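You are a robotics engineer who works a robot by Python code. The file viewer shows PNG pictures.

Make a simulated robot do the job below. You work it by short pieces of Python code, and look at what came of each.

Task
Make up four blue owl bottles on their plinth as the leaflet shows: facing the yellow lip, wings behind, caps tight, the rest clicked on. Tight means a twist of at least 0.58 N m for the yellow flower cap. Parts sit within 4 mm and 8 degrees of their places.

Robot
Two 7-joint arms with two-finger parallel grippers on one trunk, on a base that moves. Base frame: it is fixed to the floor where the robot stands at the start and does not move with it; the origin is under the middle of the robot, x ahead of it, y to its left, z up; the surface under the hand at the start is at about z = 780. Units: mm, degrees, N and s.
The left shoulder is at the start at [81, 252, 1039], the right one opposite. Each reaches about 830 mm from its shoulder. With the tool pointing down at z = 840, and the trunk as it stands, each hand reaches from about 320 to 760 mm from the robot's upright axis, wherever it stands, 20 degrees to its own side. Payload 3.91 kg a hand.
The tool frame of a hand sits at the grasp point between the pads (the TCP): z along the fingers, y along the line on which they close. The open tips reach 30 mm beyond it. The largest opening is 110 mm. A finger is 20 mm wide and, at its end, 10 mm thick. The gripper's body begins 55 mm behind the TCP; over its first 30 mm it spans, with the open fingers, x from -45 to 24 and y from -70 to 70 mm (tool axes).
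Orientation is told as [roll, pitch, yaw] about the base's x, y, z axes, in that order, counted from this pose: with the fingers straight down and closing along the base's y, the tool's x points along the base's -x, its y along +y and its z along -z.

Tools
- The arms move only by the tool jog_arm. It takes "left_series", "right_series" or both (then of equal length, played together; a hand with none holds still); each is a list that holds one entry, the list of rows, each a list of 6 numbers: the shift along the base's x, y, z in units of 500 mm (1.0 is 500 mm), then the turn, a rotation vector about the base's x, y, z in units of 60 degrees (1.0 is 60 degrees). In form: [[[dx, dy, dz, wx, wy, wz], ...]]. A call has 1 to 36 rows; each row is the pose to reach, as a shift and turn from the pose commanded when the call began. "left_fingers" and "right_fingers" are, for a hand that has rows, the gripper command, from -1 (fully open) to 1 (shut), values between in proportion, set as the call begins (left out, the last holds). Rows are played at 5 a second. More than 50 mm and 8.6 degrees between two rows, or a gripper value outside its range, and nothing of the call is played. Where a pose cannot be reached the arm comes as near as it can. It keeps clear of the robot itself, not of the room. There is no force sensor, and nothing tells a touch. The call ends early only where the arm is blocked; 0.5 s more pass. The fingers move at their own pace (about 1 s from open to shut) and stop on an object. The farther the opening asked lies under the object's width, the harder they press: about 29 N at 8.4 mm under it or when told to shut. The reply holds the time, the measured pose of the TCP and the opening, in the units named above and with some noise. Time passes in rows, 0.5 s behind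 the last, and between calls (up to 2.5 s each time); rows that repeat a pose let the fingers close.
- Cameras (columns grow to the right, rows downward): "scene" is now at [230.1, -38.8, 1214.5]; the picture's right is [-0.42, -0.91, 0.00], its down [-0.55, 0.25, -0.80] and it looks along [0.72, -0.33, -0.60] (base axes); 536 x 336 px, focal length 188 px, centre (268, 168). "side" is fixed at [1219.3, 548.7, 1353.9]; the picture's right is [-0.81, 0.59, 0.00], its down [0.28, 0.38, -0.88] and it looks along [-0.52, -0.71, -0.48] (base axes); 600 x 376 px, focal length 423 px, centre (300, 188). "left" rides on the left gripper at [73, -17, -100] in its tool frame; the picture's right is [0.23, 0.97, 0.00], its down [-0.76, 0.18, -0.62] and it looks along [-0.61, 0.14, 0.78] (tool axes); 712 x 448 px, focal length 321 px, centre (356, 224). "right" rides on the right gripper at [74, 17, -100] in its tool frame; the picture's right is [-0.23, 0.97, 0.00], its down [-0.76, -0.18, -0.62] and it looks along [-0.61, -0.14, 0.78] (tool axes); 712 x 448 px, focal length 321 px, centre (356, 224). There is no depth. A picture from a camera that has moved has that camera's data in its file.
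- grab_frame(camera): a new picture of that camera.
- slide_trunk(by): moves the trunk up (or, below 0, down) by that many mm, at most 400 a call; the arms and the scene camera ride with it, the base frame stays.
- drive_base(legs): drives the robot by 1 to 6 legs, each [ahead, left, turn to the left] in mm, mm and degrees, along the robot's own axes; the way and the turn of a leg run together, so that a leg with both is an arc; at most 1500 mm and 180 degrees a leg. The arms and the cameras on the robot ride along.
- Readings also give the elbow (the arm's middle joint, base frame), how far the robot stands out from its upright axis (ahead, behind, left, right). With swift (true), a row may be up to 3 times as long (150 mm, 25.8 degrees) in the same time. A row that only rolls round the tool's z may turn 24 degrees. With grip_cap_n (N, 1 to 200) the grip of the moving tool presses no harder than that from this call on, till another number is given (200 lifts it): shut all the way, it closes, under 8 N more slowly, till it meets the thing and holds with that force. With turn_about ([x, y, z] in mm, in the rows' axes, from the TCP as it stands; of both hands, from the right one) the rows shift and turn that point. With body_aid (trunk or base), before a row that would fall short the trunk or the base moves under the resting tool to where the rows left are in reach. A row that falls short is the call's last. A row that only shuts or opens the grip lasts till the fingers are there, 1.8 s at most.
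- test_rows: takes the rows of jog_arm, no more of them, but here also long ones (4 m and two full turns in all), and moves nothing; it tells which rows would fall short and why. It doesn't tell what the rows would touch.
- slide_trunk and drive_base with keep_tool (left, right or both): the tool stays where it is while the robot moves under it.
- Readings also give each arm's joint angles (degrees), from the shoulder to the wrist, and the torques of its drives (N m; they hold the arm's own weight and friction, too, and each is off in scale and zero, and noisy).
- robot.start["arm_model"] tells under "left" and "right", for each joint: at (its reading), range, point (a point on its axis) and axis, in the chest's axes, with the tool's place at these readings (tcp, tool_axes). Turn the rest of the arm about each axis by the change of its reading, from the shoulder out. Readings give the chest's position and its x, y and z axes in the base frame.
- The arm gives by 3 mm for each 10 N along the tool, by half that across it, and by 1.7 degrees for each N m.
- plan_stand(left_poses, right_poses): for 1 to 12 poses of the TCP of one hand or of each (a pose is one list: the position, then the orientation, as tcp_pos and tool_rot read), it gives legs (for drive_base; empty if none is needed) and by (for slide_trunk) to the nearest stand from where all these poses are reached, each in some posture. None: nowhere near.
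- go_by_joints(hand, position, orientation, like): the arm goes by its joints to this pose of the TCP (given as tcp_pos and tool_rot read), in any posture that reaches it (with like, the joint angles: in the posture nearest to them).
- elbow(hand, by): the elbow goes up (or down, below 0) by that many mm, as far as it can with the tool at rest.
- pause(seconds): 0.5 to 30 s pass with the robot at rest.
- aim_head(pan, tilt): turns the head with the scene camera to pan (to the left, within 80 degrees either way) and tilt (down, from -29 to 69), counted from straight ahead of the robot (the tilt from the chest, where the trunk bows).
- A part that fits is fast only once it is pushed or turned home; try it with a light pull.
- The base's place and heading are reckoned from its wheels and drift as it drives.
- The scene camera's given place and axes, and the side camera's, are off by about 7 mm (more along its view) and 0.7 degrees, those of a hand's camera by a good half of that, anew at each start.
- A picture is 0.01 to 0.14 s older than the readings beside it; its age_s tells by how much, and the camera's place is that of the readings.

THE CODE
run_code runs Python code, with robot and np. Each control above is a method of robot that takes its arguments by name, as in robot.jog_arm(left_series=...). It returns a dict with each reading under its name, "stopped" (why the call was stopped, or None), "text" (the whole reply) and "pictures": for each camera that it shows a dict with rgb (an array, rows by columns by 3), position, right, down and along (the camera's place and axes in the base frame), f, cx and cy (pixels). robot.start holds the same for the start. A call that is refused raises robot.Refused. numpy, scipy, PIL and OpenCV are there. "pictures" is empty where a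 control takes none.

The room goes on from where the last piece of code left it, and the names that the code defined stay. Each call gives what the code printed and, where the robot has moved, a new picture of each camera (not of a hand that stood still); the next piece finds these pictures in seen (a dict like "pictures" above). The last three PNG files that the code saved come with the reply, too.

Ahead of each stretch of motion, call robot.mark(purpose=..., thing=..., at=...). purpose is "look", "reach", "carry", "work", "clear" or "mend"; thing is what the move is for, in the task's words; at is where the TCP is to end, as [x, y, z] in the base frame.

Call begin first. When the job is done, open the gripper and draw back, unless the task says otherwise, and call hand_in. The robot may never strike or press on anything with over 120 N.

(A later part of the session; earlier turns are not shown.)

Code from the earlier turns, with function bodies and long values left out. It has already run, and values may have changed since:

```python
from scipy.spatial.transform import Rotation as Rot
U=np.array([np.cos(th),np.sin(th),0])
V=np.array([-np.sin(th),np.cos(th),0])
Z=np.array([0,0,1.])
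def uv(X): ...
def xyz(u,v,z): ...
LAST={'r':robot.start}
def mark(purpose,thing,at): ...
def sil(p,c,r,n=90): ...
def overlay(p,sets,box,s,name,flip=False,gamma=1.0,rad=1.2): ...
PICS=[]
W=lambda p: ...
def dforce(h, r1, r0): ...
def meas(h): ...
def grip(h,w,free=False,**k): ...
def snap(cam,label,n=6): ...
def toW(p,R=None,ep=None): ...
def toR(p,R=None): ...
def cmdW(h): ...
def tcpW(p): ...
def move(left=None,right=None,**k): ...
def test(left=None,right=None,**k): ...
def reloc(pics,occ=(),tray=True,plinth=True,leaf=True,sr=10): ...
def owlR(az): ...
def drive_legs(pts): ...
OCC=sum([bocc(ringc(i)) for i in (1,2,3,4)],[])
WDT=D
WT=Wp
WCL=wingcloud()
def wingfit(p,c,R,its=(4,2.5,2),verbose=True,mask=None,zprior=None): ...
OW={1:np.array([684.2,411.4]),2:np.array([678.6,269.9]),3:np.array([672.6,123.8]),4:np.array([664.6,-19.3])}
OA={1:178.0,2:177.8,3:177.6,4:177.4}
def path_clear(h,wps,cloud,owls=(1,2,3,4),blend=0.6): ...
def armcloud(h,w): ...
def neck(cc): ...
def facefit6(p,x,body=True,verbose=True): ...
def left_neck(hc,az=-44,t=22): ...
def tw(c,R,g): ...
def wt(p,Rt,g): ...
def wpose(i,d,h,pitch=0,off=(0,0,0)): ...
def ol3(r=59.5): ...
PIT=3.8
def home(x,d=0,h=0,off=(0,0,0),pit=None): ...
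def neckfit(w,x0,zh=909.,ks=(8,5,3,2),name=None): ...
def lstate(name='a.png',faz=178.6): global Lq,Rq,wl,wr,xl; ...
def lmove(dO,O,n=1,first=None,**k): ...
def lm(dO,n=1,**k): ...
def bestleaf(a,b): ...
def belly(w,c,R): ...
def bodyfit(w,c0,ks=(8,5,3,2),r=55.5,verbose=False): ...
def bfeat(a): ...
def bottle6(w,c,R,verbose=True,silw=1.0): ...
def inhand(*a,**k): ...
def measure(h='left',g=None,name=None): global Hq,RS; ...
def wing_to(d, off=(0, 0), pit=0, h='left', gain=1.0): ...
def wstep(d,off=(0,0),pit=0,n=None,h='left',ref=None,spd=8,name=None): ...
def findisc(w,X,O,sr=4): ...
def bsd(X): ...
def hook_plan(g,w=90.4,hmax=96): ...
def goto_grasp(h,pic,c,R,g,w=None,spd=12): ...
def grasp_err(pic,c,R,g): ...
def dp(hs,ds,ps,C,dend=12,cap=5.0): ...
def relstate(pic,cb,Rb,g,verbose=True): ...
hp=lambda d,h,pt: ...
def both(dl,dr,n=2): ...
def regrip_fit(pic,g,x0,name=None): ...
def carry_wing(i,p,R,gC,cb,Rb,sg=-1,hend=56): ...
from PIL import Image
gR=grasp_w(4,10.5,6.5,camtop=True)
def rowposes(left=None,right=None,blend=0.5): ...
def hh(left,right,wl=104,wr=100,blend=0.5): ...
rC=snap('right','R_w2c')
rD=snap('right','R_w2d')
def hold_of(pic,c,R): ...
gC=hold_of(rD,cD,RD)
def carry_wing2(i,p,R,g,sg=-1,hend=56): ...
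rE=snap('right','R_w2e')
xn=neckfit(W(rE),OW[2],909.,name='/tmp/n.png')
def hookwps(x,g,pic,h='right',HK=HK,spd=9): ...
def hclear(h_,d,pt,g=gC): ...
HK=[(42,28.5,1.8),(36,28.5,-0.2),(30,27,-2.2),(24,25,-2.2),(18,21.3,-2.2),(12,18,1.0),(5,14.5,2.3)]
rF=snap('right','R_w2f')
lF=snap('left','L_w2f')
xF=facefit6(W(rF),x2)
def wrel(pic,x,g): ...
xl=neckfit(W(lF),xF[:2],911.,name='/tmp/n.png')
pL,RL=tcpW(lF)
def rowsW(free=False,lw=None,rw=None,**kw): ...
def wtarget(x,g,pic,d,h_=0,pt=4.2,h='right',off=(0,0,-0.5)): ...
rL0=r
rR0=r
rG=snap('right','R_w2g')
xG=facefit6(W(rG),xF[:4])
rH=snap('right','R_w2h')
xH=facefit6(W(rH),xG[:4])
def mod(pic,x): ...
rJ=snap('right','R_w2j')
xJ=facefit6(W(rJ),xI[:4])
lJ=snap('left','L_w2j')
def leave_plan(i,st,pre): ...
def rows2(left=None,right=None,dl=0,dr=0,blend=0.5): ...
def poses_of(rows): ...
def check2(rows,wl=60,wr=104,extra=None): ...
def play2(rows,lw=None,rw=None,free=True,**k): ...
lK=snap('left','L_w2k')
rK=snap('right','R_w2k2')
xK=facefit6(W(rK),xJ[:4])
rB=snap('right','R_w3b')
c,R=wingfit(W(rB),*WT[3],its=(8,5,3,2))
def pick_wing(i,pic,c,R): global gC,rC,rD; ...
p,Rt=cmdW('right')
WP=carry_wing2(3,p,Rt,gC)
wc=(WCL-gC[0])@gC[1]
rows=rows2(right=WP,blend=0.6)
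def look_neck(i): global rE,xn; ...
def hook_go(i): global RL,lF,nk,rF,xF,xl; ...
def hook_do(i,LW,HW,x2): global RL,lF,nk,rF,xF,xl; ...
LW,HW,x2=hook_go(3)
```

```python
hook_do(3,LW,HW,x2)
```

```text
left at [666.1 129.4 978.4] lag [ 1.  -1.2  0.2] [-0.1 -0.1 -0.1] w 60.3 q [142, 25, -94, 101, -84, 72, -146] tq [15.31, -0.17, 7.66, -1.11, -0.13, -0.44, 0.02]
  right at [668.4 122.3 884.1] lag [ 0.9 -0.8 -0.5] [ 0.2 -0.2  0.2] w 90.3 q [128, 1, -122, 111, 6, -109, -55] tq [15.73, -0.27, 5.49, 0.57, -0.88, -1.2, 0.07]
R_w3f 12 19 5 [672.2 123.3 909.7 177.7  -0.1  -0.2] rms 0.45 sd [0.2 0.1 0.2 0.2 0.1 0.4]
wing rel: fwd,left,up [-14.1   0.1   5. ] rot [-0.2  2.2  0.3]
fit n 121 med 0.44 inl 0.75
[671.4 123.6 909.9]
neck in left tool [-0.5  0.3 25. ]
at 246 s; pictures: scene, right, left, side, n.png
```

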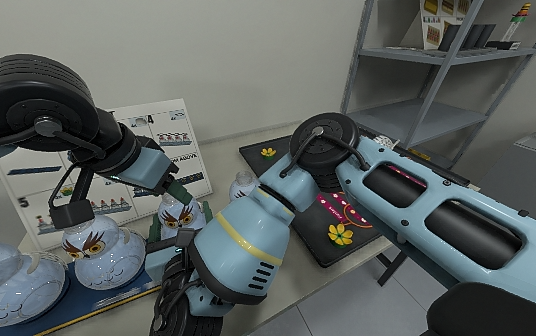

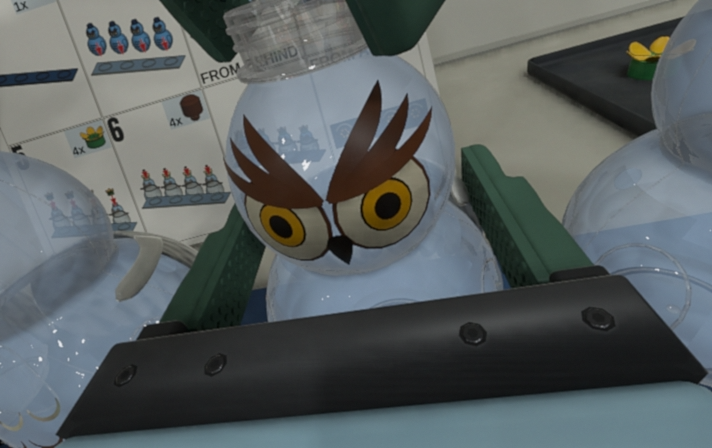

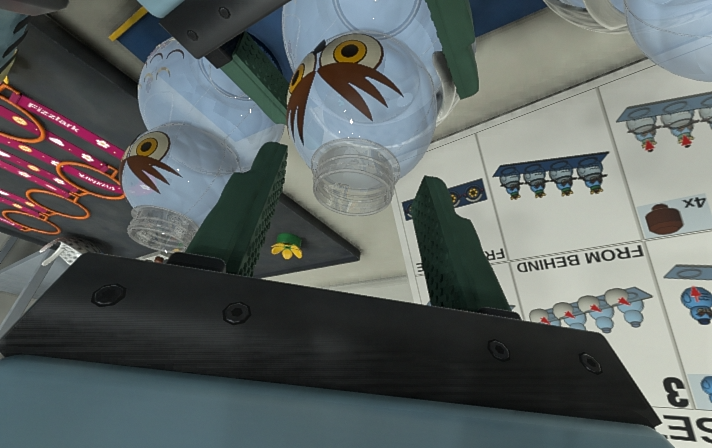

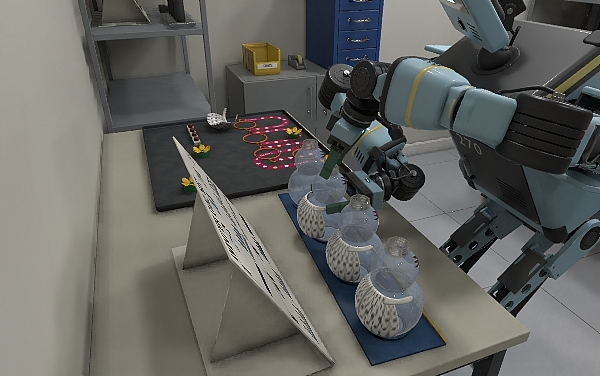

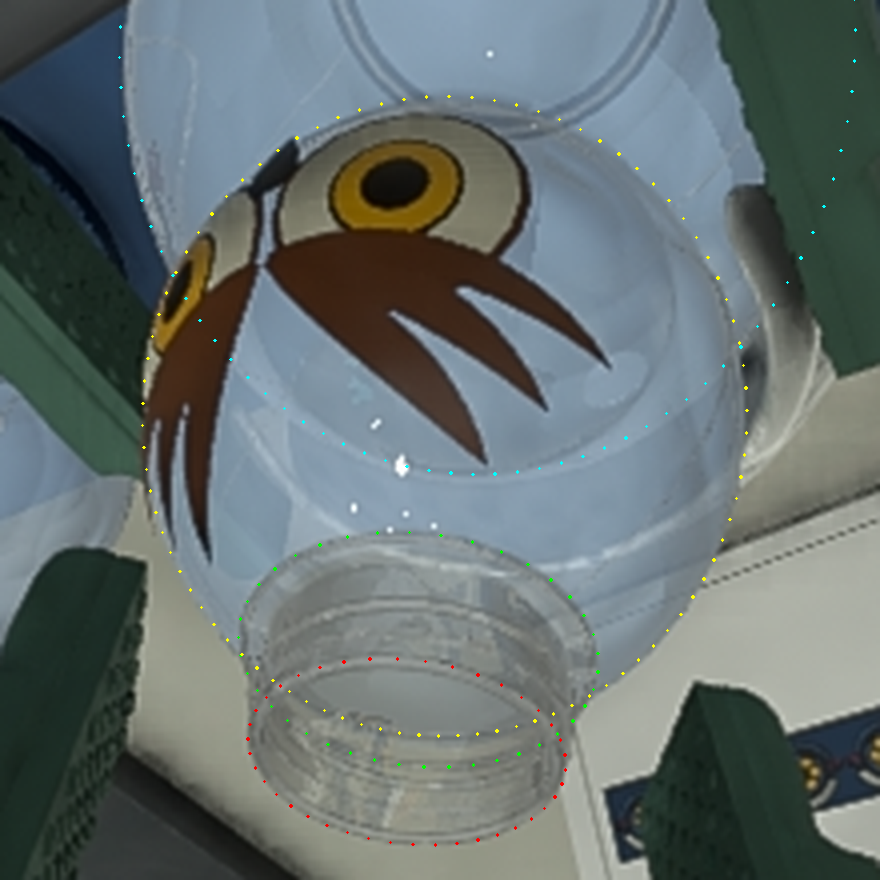

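```python
def press_wing(i,dend=-7.2):
    global rL0,rR0,rG,xG,rH,xH,lH
    pc,Rc=cmdW('left'); pl1=pc+RL[:,0]*nk[0]*0.5+RL[:,1]*nk[1]*0.7
    mark('work','wings onto owl %d'%i,toR(tw(*wpose(i,0,0,PIT),gC)[0]))
    r=rowsW(left=[(pl1,Rc)]*3,right=[wtarget(xF,gC,rF,12,3.2,3),wtarget(xF,gC,rF,10,1.2,3.8),wtarget(xF,gC,rF,8,0.3,4.2)],lw=10,free={'left':False,'right':True})
    rL0=r; rR0=r
    rG=snap('right','R_w%dg'%i); xG=facefit6(W(rG),xF[:4]); e,er=wrel(rG,xG,gC)
    assert abs(e[1])<2.5 and abs(e[2]+0.5)<2.5 and 33<r['left_gripper_width']<36
    pc,Rc=cmdW('left')
    Lr=[(pc-Z*5,Rc),(pc-Z*9,Rc),(pc-Z*12+U*0.5,Rc)]+[(pc-Z*12+U*(1+0.4*k),Rc) for k in range(4)]
    Rr_=[wtarget(xG,gC,rG,d,0,4.3) for d in (6.5,4.5,2,-1,-3.5,dend+1.3,dend)]
    r=rowsW(left=Lr,right=Rr_)
    print('right',dforce('right',r,rR0),'left',dforce('left',r,rL0))
    rH=snap('right','R_w%dh'%i); xH=facefit6(W(rH),xG[:4]); wrel(rH,xH,gC); lH=snap('left','L_w%dh'%i)
press_wing(3)
```

```text
left at [666.2 129.4 978.4] lag [ 0.4 -0.7  0. ] [-0.1 -0.  -0. ] w 34.3 q [142, 25, -94, 101, -84, 72, -146] tq [15.69, -0.69, 8.06, -1.51, -0.25, -0.53, 0.05]
  right at [660.6 123.2 878.6] lag [ 0.4 -0.3  0.1] [0.2 0.2 0.4] w 90.3 q [127, 0, -124, 111, 5, -111, -54] tq [14.75, -0.79, 5.68, 0.97, -0.82, -1.29, -0.08]
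R_w3g 15 27 2 [671.3 123.8 910.2 177.8  -0.1   0.1] rms 0.51 sd [0.2 0.1 0.2 0.2 0.1 0.4]
wing rel: fwd,left,up [-9.2  0.2 -0.5] rot [-0.1  4.3  0.2]
  left at [665.  129.1 978. ] lag [-3.  -1.  11.6] [-0.5  0.  -0.1] w 34.3 q [142, 25, -94, 101, -85, 71, -146] tq [7.76, -0.19, 0.67, -3.4, -1.49, 0.25, -0.14]
  right at [652.7 123.5 879.8] lag [ 8.7 -0.9  1.2] [ 0.1 -0.6 -0.5] w 90.5 q [127, -2, -124, 112, 5, -114, -53] tq [12.18, -5.06, 6.09, 7.95, -0.7, -2.59, -0.02]
right [-25.7  -6.3   4.1   0.1   0.2   0.3] left [ 12.5  -1.5 -18.3   0.3   0.2  -0.2]
R_w3h 16 30 5 [671.8 122.1 910.8 178.2   0.1   0.1] rms 0.39 sd [0.2 0.1 0.2 0.2 0.1 0.4]
wing rel: fwd,left,up [-1.3 -0.6  0.4] rot [ 0.2  5.  -1.1]
at 249 s; pictures: scene, right, left, side
```

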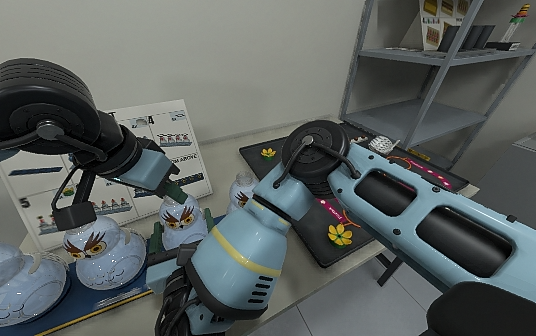

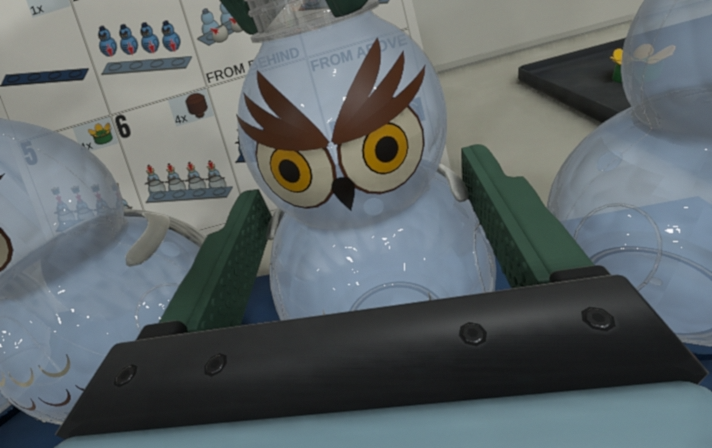

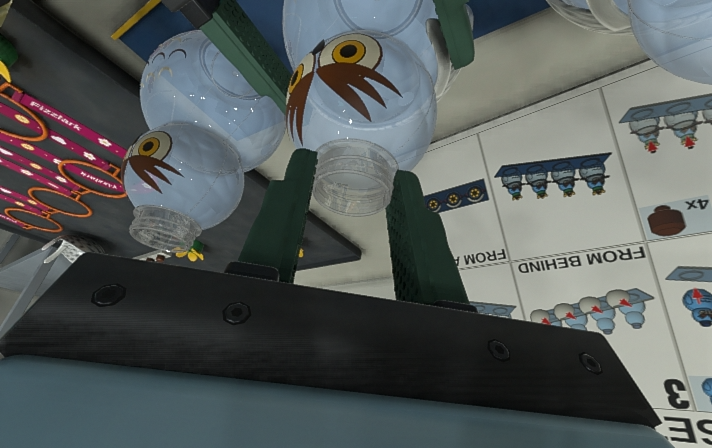

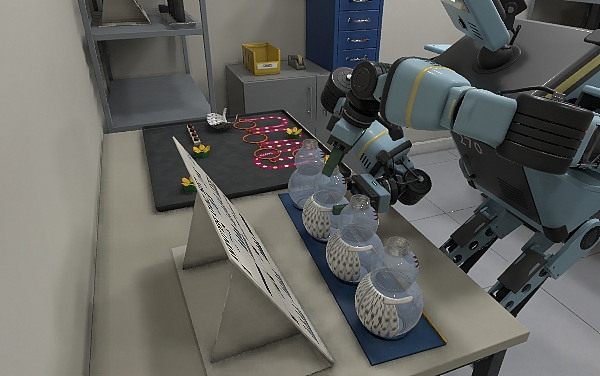

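```python
def pull_test(i):
    global rJ,xJ,lJ
    pc,Rc=cmdW('right'); pm,Rm=toW(*meas('right')); lag=pm-pc
    r=rowsW(right=[(pc+lag*0.5,Rc),(pc+lag*0.88,Rc)]); print('right',dforce('right',r,rR0))
    lI=snap('left','L_w%di'%i)
    fw=owlR(xH[3])[:,0]; pc,Rc=cmdW('right')
    r=rowsW(right=[(pc,Rc),(pc,Rc),(pc-fw*2.5,Rc),(pc-fw*5,Rc),(pc-fw*7.5,Rc)],grip_cap_n=2,rw=68); print('right',dforce('right',r,rR0))
    rJ=snap('right','R_w%dj'%i); xJ=facefit6(W(rJ),xH[:4]); wrel(rJ,xJ,gC); lJ=snap('left','L_w%dj'%i)
    Image.fromarray(np.hstack([np.array(overlay(W(pic),[],(380,0,500,150),4,None,True,gamma=0.7,rad=1)) for pic in (lH,lI,lJ)])).save('/tmp/b.png')
pull_test(3)
```

```text
right at [652.3 123.1 879.8] lag [ 0.6 -0.5  0.2] [ 0.1 -0.4 -0.3] w 90.5 q [127, -2, -124, 112, 5, -113, -53] tq [15.32, -1.61, 6.28, 2.68, -1.33, -1.53, 0.07]
right [-5.4 -2.4  3.3  0.1  0.1  0.6]
  right at [657.4 122.8 880.2] lag [-1.8 -0.6  0.6] [ 0.1 -0.1 -0.4] w 91.6 q [127, -1, -124, 111, 5, -112, -53] tq [15.64, -1.41, 6.02, -0.46, -1.27, -0.72, 0.06]
right [ 5.4  4.4 -1.3  0.1 -0.3 -0.1]
R_w3j 16 28 5 [673.2 121.9 910.2 178.3  -0.    0.5] rms 0.39 sd [0.2 0.1 0.1 0.2 0.1 0.3]
wing rel: fwd,left,up [-4.8 -0.4  1.3] rot [ 0.1  4.9 -1.1]
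at 251 s; pictures: scene, right, side, b.png
```

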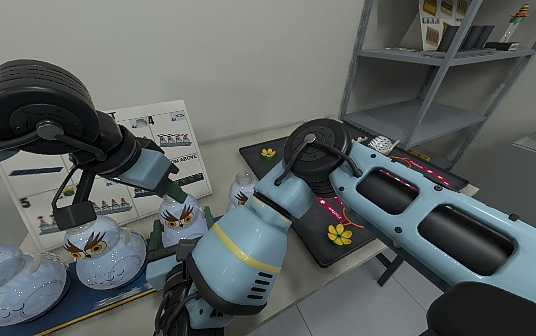

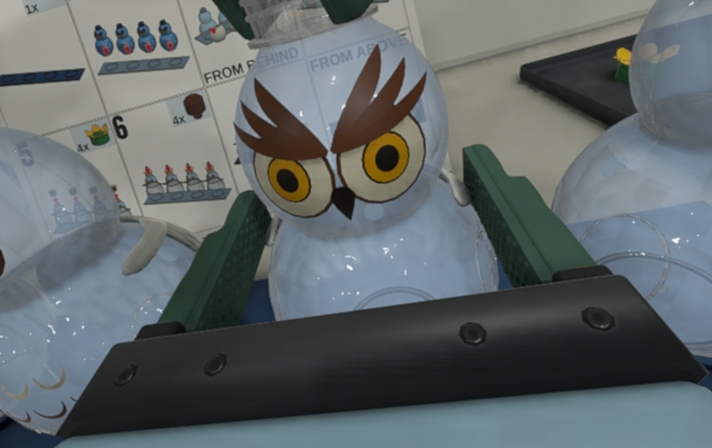

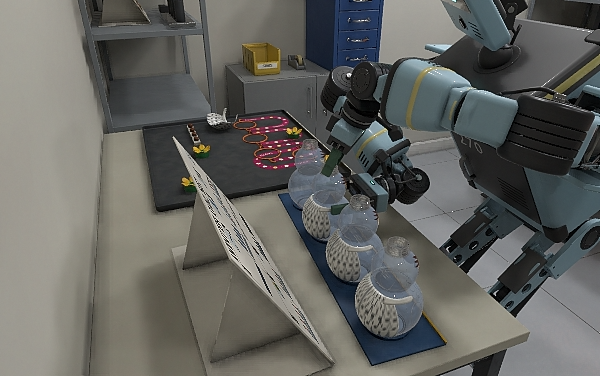

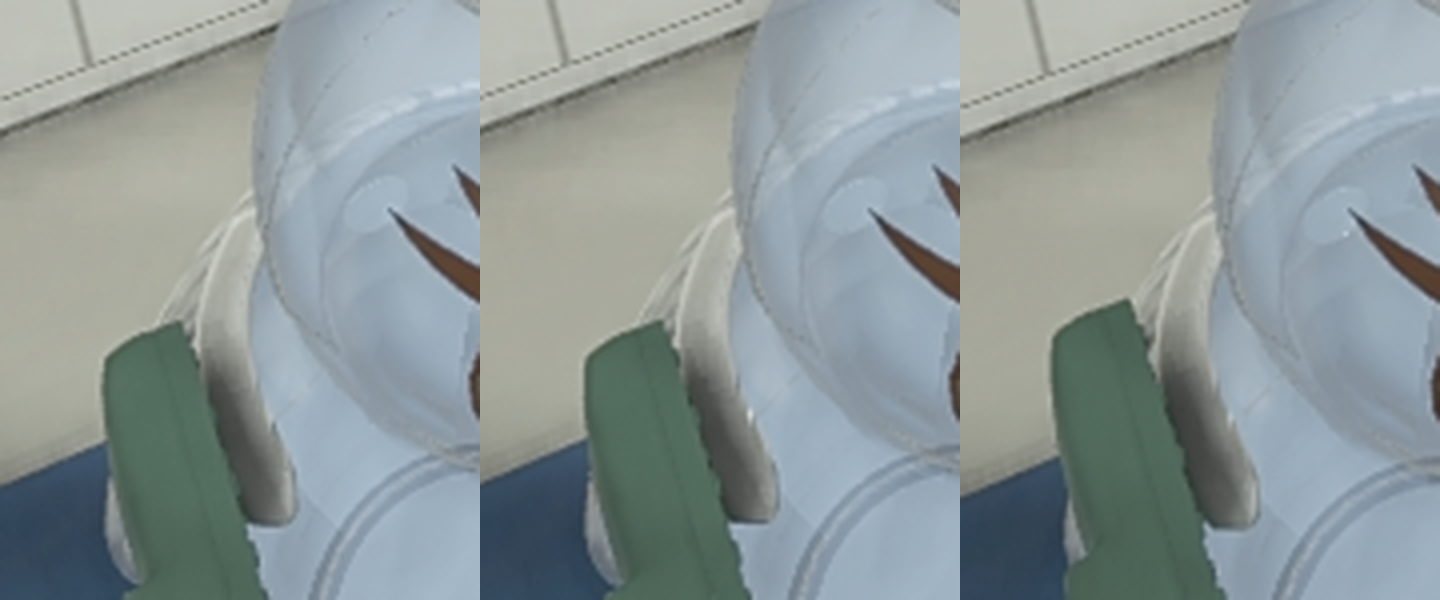

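```python
def release_wing(i):
    global rK,lK,xK
    mark('clear','wings on owl %d'%i,toR(cmdW('right')[0]))
    pc,Rc=cmdW('left'); pm,Rm=toW(*meas('left')); lag=pm-pc
    pc2,Rc2=cmdW('right'); pm2,_=toW(*meas('right')); lag2=pm2-pc2
    tg=lag-Z*3.0
    r=rowsW(left=[(pc+tg*0.5,Rc),(pc+tg,Rc)],right=[(pc2+lag2*0.3,Rc2),(pc2+lag2*0.6,Rc2)],rw=104,grip_cap_n=200,free={'left':False,'right':True})
    rK=snap('right','R_w%dk'%i); lK=snap('left','L_w%dk'%i); xK=facefit6(W(rK),xJ[:4]); print(dforce('left',r,rL0))
    Image.fromarray(np.hstack([np.array(overlay(W(pic),[],(380,0,500,150),4,None,True,gamma=0.7,rad=1)) for pic in (lJ,lK)])).save('/tmp/b.png')
release_wing(3)
st=(130,-33); c4,R4=WT[4]; pg,Rg=tw(c4,R4,gR); pre=(pg-Rg[:,2]*62,Rg)
gl,go=leave_plan(3,st,pre); rows=rows2(gl,go,dl=2,dr=4); check2(rows); path_clear('right',go,armcloud('right',104))
```

```text
left at [666.3 129.6 978.2] lag [-0.1 -0.4  3.2] [-0.7 -0.3 -0.2] w 34.1 q [142, 25, -94, 101, -85, 71, -146] tq [13.91, -0.77, 6.72, -1.31, -0.02, 0.47, 0.03]
  right at [658.9 123.9 880. ] lag [0.8 0.9 0. ] [ 0.2 -0.1  0.2] w 104.2 q [127, -1, -124, 111, 5, -112, -53] tq [15.59, -0.35, 5.67, 1.11, -0.81, -1.2, 0.11]
R_w3k 16 31 16 [673.4 122.5 911.  178.4   0.2   0.1] rms 0.42 sd [0.2 0.1 0.2 0.2 0.1 0.3]
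[-0.1  0.9 -2.2  0.6  0.3  0.1]
roll 159.89300477842616
33 rows; hand-hand [46, 46, 50, 55, 52, 45, 53, 36, 29, 52, 71, 86, 97, 116, 135, 157, 185, 222, 263, 306, 348, 382, 416, 452, 484, 511, 540, 571, 604, 640, 676, 703, 709]
every row is in reach
clear owls 8 (at 0.00) leaflet 159 lowest 824
at 252 s; pictures: scene, right, side, b.png
```

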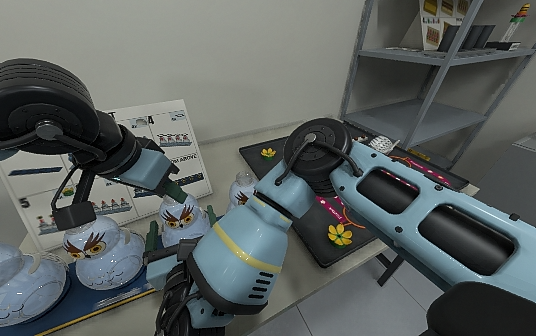

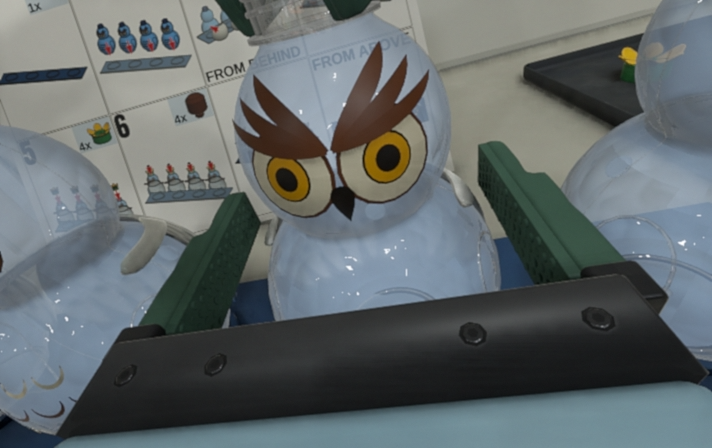

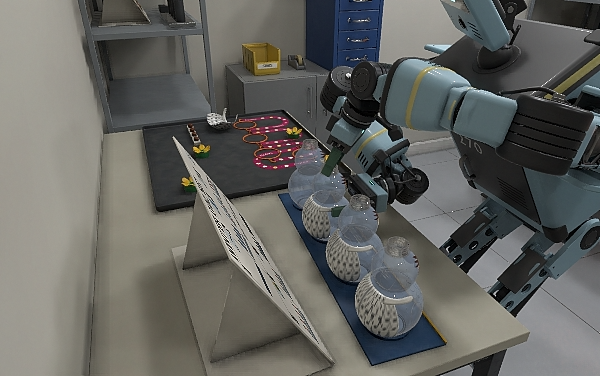

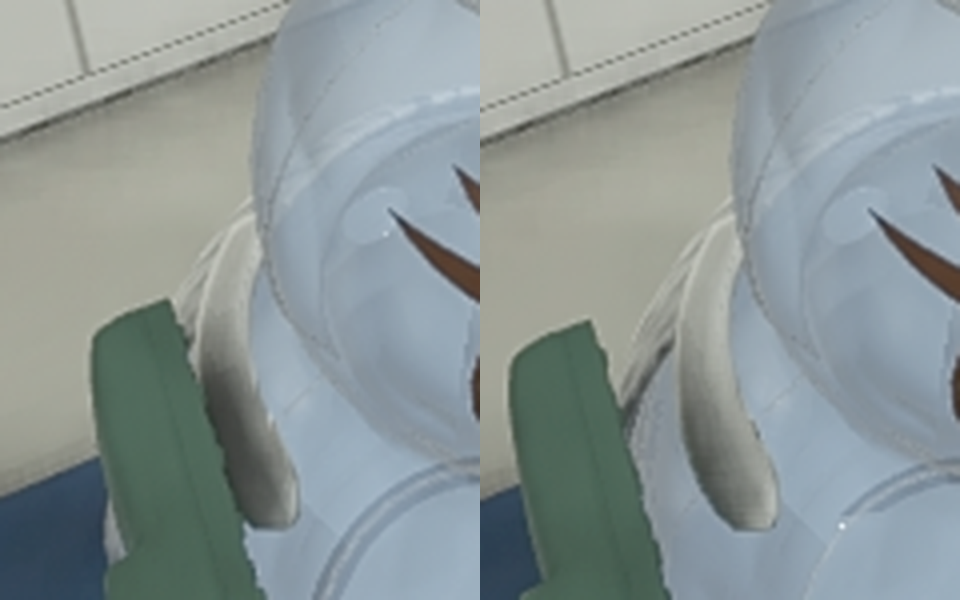

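```python
OW[3]=np.array([672.5,123.0]); OA[3]=178.3
mark('reach','wings for owl 4',toR(pre[0]))
r=play2(rows,lw=60)
sA=snap('scene','S_w4a'); lA=snap('left','L_w4a'); dA=snap('side','D_w4a'); rA=snap('right','R_w4a')
assert not r['stopped'] and np.linalg.norm(cmdW('right')[0]-go[-1][0])<8
r=drive_legs([st])
sB=snap('scene','S_w4b'); rB=snap('right','R_w4b'); lB=snap('left','L_w4b')
cams=reloc([sB,lB],occ=OCC)
c,R=wingfit(W(rB),*WT[4],its=(8,5,3,2))
print(uv(c),uv(WT[4][0]),np.round(np.degrees(Rot.from_matrix(WT[4][1].T@R).as_rotvec()),1))
overlay(W(rB),[c+np.array(list(WDT.values()))@R.T, c+ol3()[::3]@R.T],(240,70,500,250),3,'/tmp/a.png',True)
for i in (3,4):
  for pic in (sB,lB):
    try: x=facefit6(W(pic),[*OW[i],909,OA[i]])
    except Exception as ex: print(i,pic['label'],'no fit')
```

```text
left at [ 594.1  288.5 1029.7] lag [0.6 0.9 1.7] [-0.  -0.  -0.1] w 60.4 q [149, 54, -89, 121, -75, 80, -154] tq [11.22, -3.86, 6.72, -2.27, -0.18, -0.46, -0.05]
  right at [ 705.3 -525.7  908.7] lag [-0.5  0.5  1.4] [0.2 0.2 0.1] w 104.2 q [121, 69, -76, 58, 91, -81, -33] tq [12.98, 0.3, 6.21, 2.13, 0.29, 0.14, 0.05]
base (array([131.9, -39.8]), np.float64(-0.4263739551745146)) stopped None
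   S_w4b pts 141 0.15 edges 38 0.85 shift [-0.7 -1.7  0.2] [0.08, 0.04, 0.04]
   L_w4b pts 131 0.28 edges 22 0.52 shift [0.7 1.7 0.7] [-0.01, 0.32, -0.04]
epoch 10 [-1.88, -0.95, 0.2] base (array([131.5, -41.9]), np.float64(-0.3962307460619281))
dots 20 rms px 0.16 sd [0.36, 0.31, 0.27, 0.25, 0.3, 0.35]
[ 778.2 -645.3  842.6] [ 777.3 -645.7  842.6] [ 0.1  0.1 -0. ]
S_w4b 5 28 38 [670.2 122.2 910.7 178.4   0.4  -0.2] rms 0.55 sd [1.  0.7 0.8 0.9 0.3 0.4]
L_w4b 15 22 41 [669.3 122.9 911.7 178.8  -0.3  -1. ] rms 0.6 sd [0.3 0.2 0.5 0.3 0.1 0.2]
S_w4b 12 20 44 [661.4 -20.  911.  177.9   0.6  -0.6] rms 0.42 sd [0.9 0.2 0.9 0.7 0.2 0.3]
few features 0
4 L_w4b no fit
at 261 s; pictures: scene, right, left, side, a.png
```

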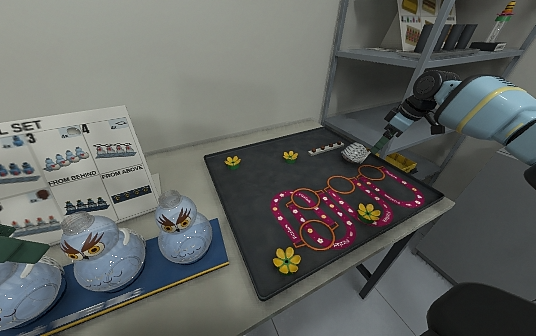

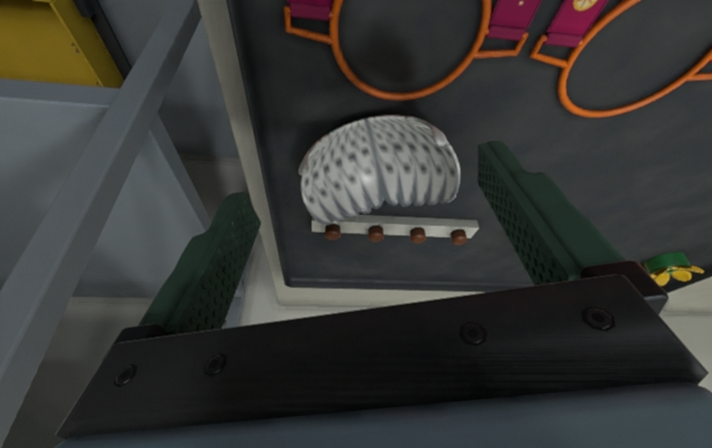

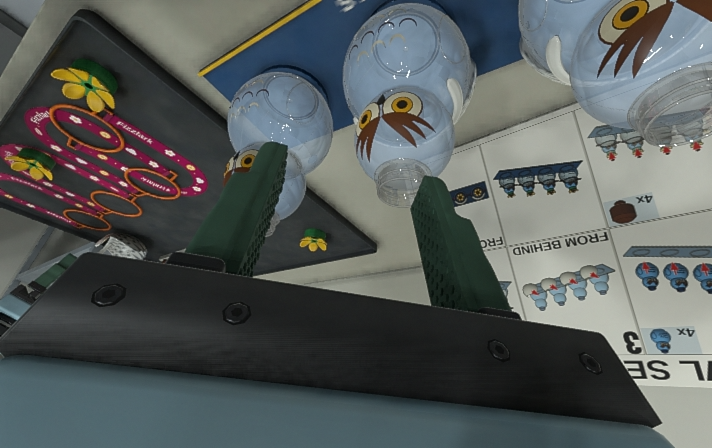

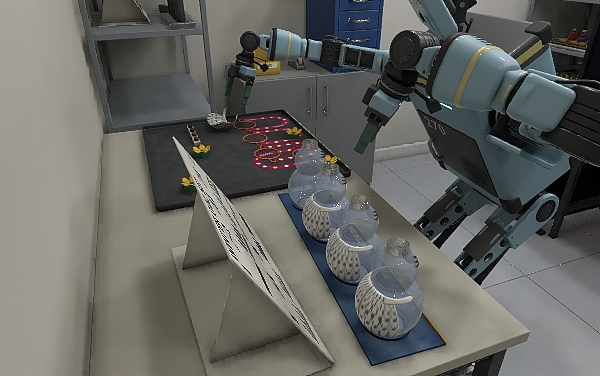

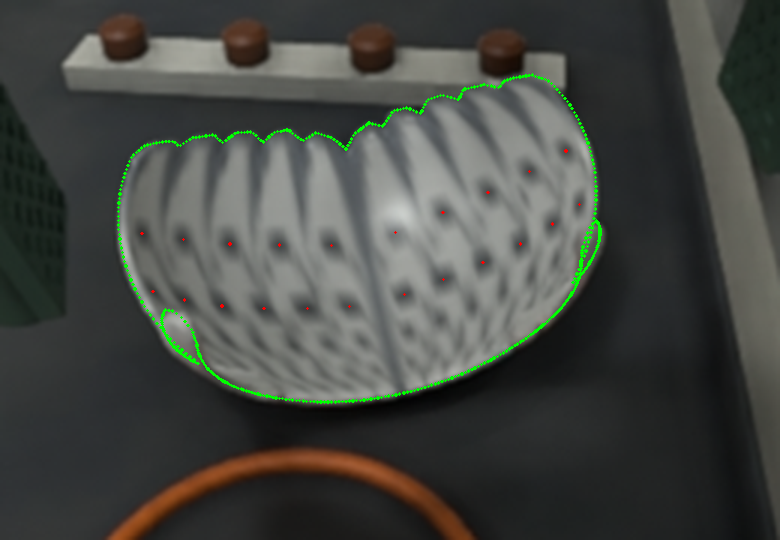

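```python
pick_wing(4,rB,c,R)
p,Rt=cmdW('right'); WP=carry_wing2(4,p,Rt,gC); wc=(WCL-gC[0])@gC[1]
rows=rows2(right=WP,blend=0.6); check2(rows,60,90,wc); path_clear('right',WP,armcloud('right',90)); path_clear('right',WP,wc)
```

```text
right at [ 732.6 -663.9  847.8] lag [ 1.5 -2.5 -1. ] [ 0.1 -0.1 -0.3] w 104.2 q [114, 64, -76, 52, 92, -74, -34] tq [13.92, 2.43, 5.39, 1.99, 0.13, 0.1, 0.18]
dots 18 rms px 0.13 sd [0.32, 0.33, 0.18, 0.3, 0.31, 0.35]
grasp error [-0.5 -1.7  0.6] [-0.  -0.  -0.3]
  right at [ 732.3 -663.3  848.3] lag [ 0.7 -1.  -0.3] [ 0.1 -0.1  0.1] w 90.2 q [114, 64, -76, 52, 92, -74, -35] tq [14.21, 1.35, 5.43, 2.34, 0.16, 0.14, 0.1]
dots 19 rms px 0.15 sd [0.3, 0.3, 0.17, 0.29, 0.27, 0.33]
grasp error [-0.2  0.1  1.5] [-0.5 -0.2  0.1]
roll -159.70733087593393
30 rows; hand-hand [705, 704, 699, 686, 670, 656, 639, 610, 578, 548, 520, 486, 449, 406, 359, 311, 264, 219, 177, 140, 112, 89, 67, 49, 43, 43, 43, 49, 57, 59]
every row is in reach
clear owls 10 (at 0.99) leaflet 183 lowest 814
clear owls 9 (at 0.99) leaflet 130 lowest 782
at 264 s; pictures: scene, right, side
```

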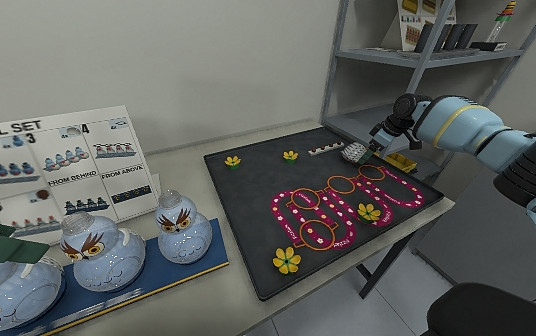

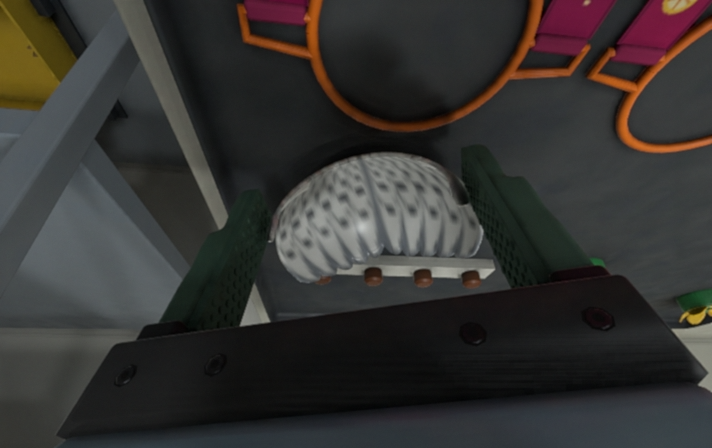

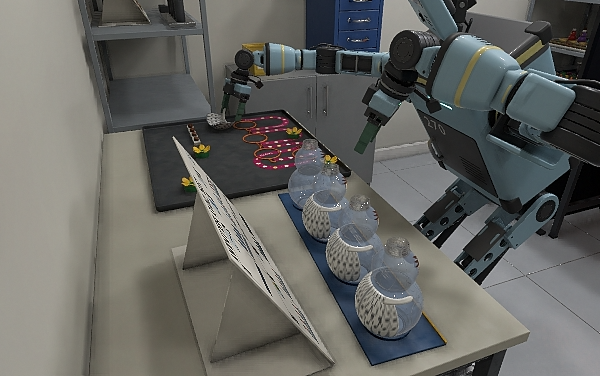

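```python
print([ (j['range']) for j in robot.start['arm_model']['right']['joints']] if 'joints' in robot.start['arm_model']['right'] else robot.start['arm_model']['right'])
x4=np.r_[OW[4],909.5,177.6]
ex=[tw(*home(x4,d,h_,(0,0,0),pt),gC)+(12,3) for h_,d,pt in HK+[(0,8,4.2),(0,0,4.3),(0,-8,4.3)]]
test(right=WP+ex,blend=0.6)
print(LAST['r']['chest position'],LAST['r']['trunk travel left (down, up)'])
```

```text
{'at': [60.36, 112.06, -13.95, 112.44, 113.71, -95.23, 15.75], 'range': [[-66.0, 170.0], [-23.0, 147.0], [-147.0, 147.0], [2.0, 144.0], [-164.0, 164.0], [-115.0, 115.0], [-172.0, 172.0]], 'point': [[20.0, -182.0, 0.0], [20.0, -252.0, 0.0], [-12.6, -344.5, 18.5], [-68.4, -563.1, 83.8], [3.7, -563.3, 157.0], [159.9, -506.9, 283.7], [190.4, -506.9, 237.9]], 'axis': [[0.0, -1.0, 0.0], [-0.4945, 0.0, -0.8692], [-0.3265, -0.9268, 0.1858], [-0.6625, 0.3645, 0.6543], [0.7477, 0.2701, 0.6066], [0.2258, -0.9625, 0.1502], [0.5537, -0.0001, -0.8327]], 'slides': [False, False, False, False, False, False, False], 'tcp': [265.1, -506.9, 125.5], 'tool_axes': [[-0.8327, 0.0003, -0.5537], [0.0003, 1.0, 0.0001], [0.5537, -0.0001, -0.8327]]}
38 rows: every row is in reach
[178.4, -89.3, 1053.5] [-304.0, 211.0]
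at 264 s; pictures: scene, side
```

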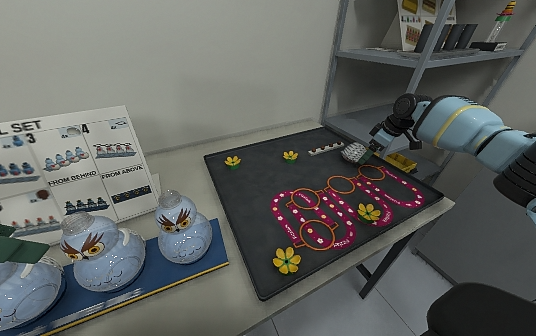

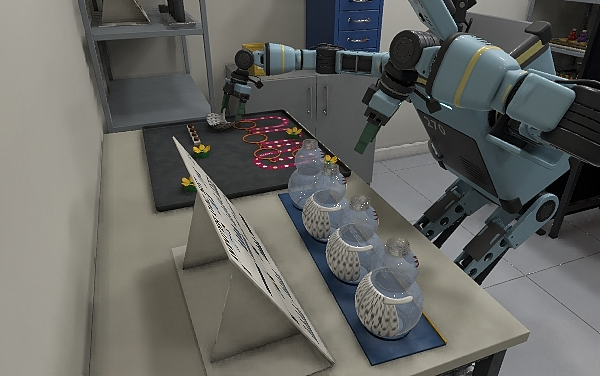

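```python
mark('carry','wings for owl 4',toR(tw(*wpose(4,0,0,PIT),gC)[0]))
r=play2(rows)
look_neck(4); sE=snap('scene','S_w4e')
LW,HW,x2=hook_go(4)
```

```text
right at [674.5 -18.  937.4] lag [-0.2  0.6  1.4] [-0.1 -0.   0.3] w 90.2 q [134, 2, -116, 113, 12, -107, -59] tq [15.92, 0.5, 6.46, 0.17, -0.84, -1.11, -0.06]
fit n 91 med 0.24 inl 0.78
[662.9 -19.9 910.6]
wing centre rel. body [-30.   -1.1  55.5]
13 rows: every row is in reach
hand-hand [57, 52, 49, 49, 45, 34, 26, 21, 23, 31, 37, 40, 39]
clear owls 10 (at 0.98) leaflet 213 lowest 947
at 270 s; pictures: scene, right, side, n.png
```

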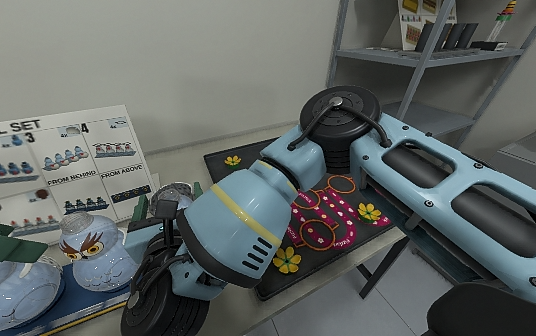

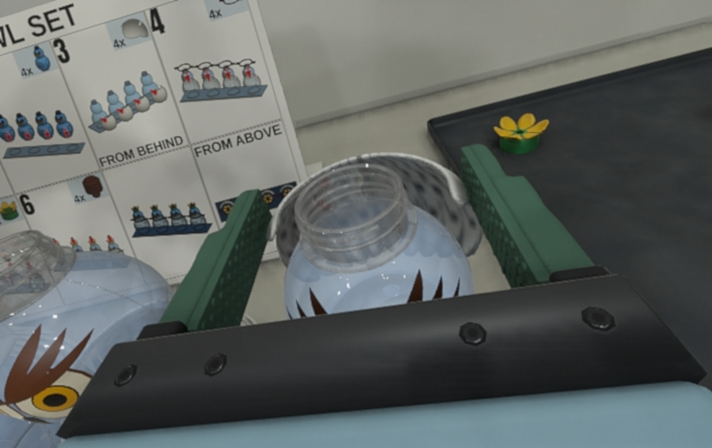

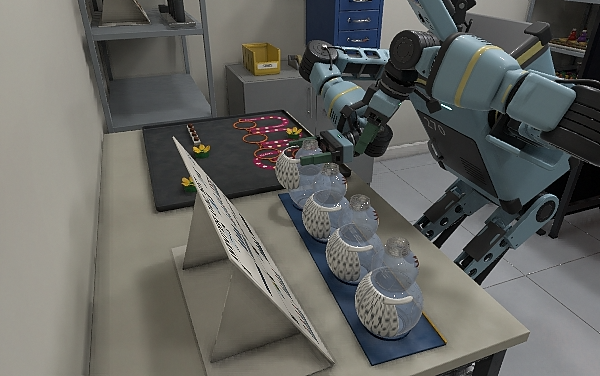

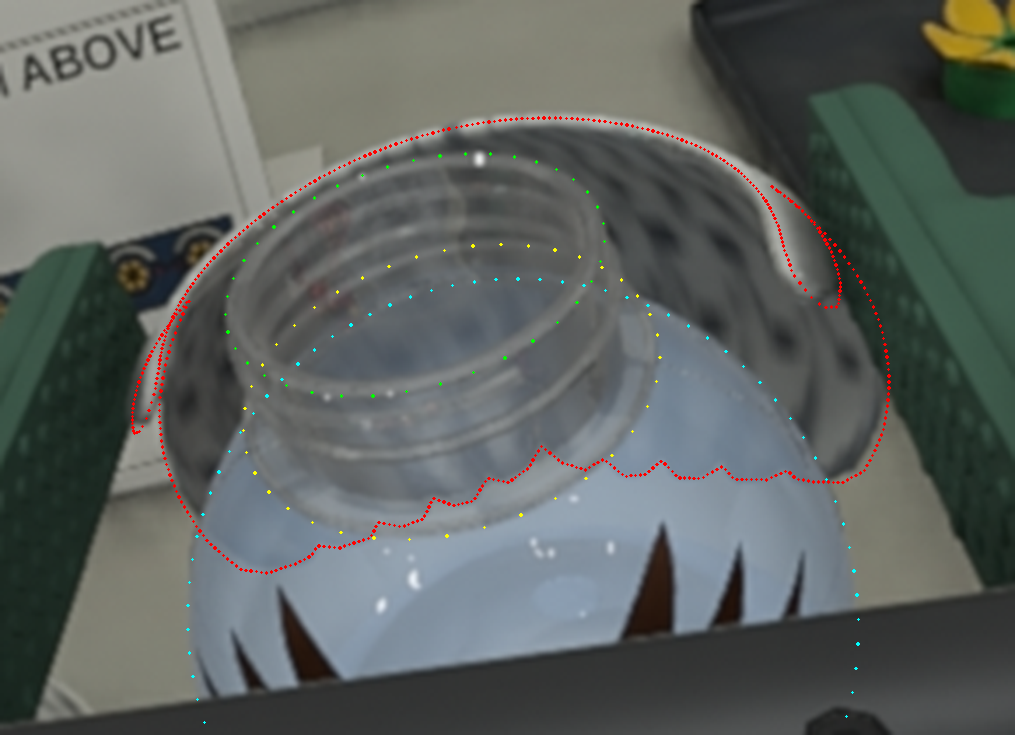

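```python
hook_do(4,LW,HW,x2)
ex=[wtarget(xF,gC,rF,d,0,4.3)+(5,) for d in (8,0,-8.5)]
test(right=ex)
```

```text
left at [656.8 -10.7 978.2] lag [ 0.5 -0.3 -0.1] [ 0.1  0.1 -0. ] w 60.4 q [143, 26, -94, 103, -84, 72, -145] tq [15.63, -0.04, 8.4, -2.12, -0.13, -0.38, 0.03]
  right at [657.4 -18.4 883.4] lag [-0.5 -0.4 -0.8] [-0.2  0.2 -0.3] w 90.2 q [128, -1, -122, 112, 8, -111, -55] tq [15.31, -0.31, 5.92, 1.1, -0.91, -1.26, 0.08]
R_w4f 12 18 2 [662.7 -19.8 910.2 178.6   0.1   0.3] rms 0.56 sd [0.2 0.1 0.2 0.2 0.1 0.4]
wing rel: fwd,left,up [-13.9   0.5   3.1] rot [ 0.2  2.5 -1.4]
fit n 120 med 0.33 inl 0.76
[661.8 -19.4 909.9]
neck in left tool [-1.  -0.6 25. ]
8 rows: every row is in reach
at 274 s; pictures: scene, right, left, side, n.png
```

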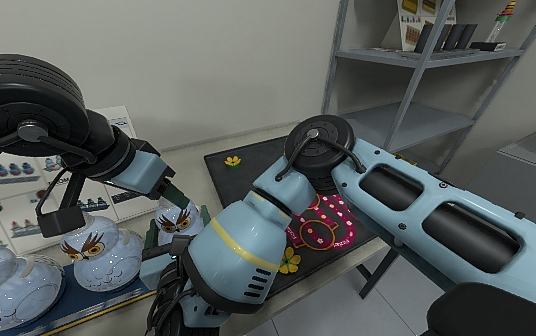

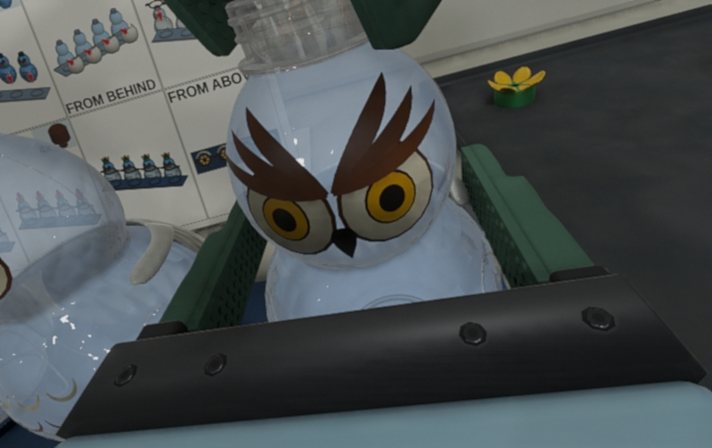

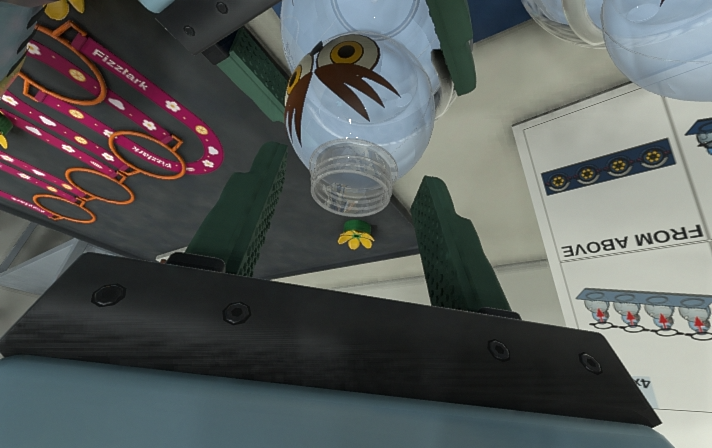

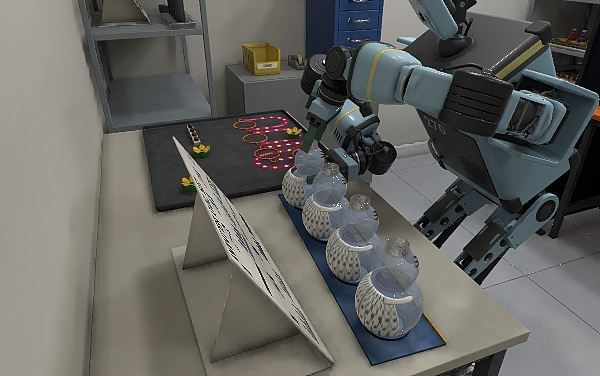

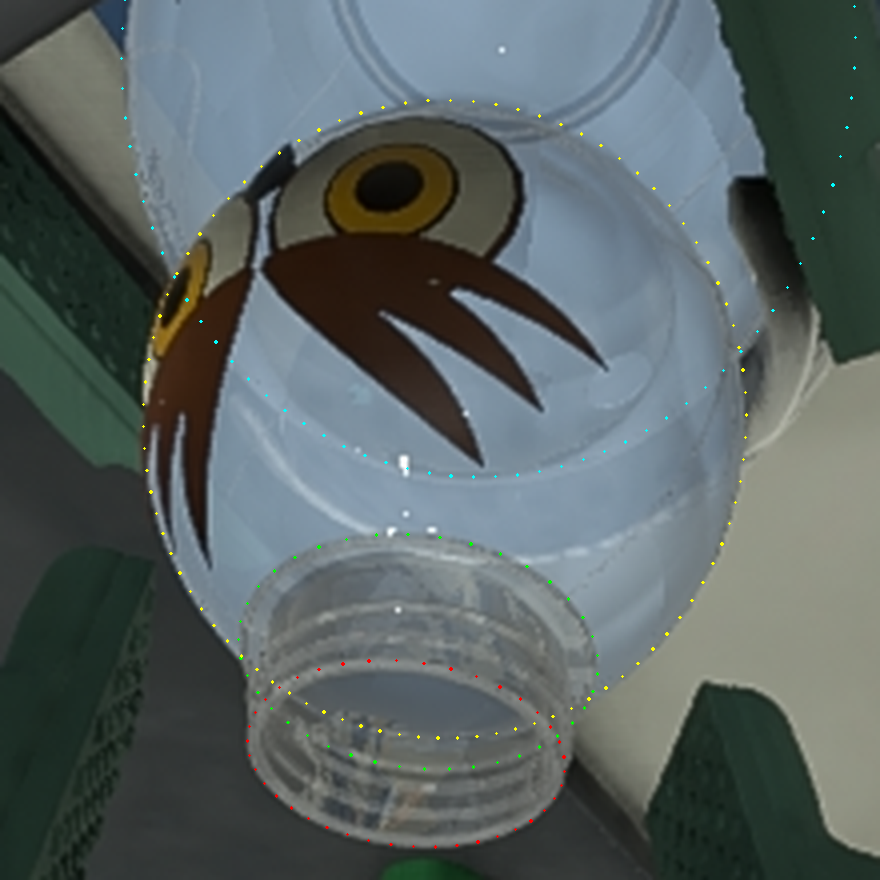

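```python
press_wing(4,dend=-6.5)
```

```text
left at [656.8 -10.6 978.6] lag [0.3 0.5 0.2] [0.  0.  0.1] w 34.3 q [143, 26, -94, 103, -84, 72, -145] tq [16.07, -0.95, 8.26, -1.09, -0.23, -0.33, 0.0]
  right at [650.2 -18.7 879.7] lag [-0.1 -0.6 -0.3] [ 0.  -0.1  0.1] w 90.2 q [127, -1, -124, 113, 5, -112, -54] tq [15.42, -0.93, 5.73, 1.41, -1.0, -1.35, -0.01]
R_w4g 15 28 2 [663.6 -19.2 910.4 178.6  -0.9   0.3] rms 0.55 sd [0.2 0.1 0.2 0.2 0.1 0.4]
wing rel: fwd,left,up [-7.4 -0.5 -0.2] rot [-1.1  4.3  0.2]
  left at [654.9 -10.6 977.5] lag [-3.8  0.6 11.1] [-0.3 -0.7 -0.4] w 34.3 q [143, 26, -94, 104, -85, 72, -145] tq [6.07, -0.55, -0.53, -1.6, -0.32, 0.55, 0.24]
  right at [643.9 -17.9 880. ] lag [ 7.5 -0.4  0.3] [ 0.2 -0.5 -0.2] w 90.2 q [127, -2, -124, 113, 5, -114, -54] tq [11.58, -5.6, 6.27, 6.86, -0.46, -2.0, -0.08]
right [-20.8  -0.5   0.1  -0.    0.1  -0.6] left [  8.5   0.  -22.6  -0.4   0.4   0. ]
R_w4h 16 27 3 [661.7 -20.4 909.9 178.4  -0.    0. ] rms 0.26 sd [0.2 0.1 0.2 0.2 0.1 0.3]
wing rel: fwd,left,up [-2.8 -0.3  0.6] rot [ 0.7  4.5 -0. ]
at 276 s; pictures: scene, right, left, side
```

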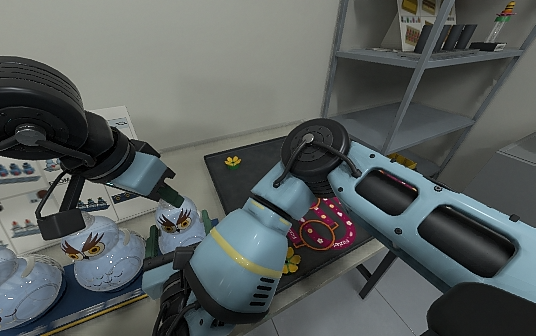

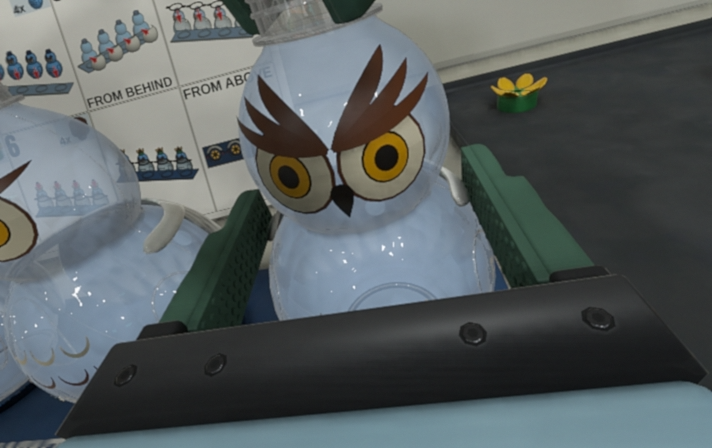

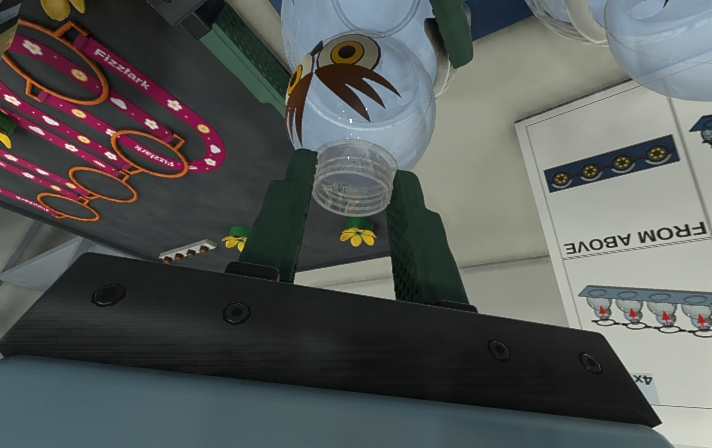

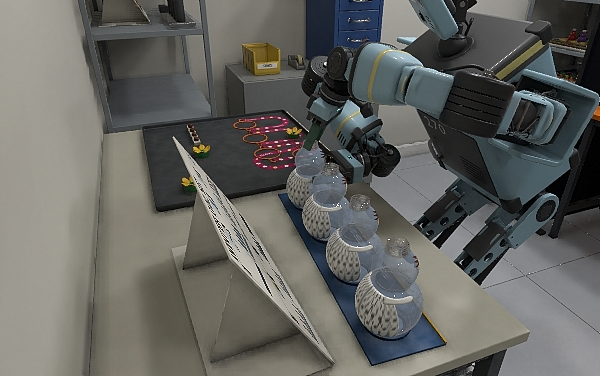

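```python
def P_(l): return [p for p in PICS if p['label']==l][-1]
Image.fromarray(np.hstack([np.array(overlay(W(P_(l)),[],(370,0,500,150),3.5,None,True,gamma=0.7,rad=1)) for l in ('L_w3h','L_w3k','L_w4h')])).save('/tmp/b.png')
```

```text
at 276 s; pictures: b.png
```

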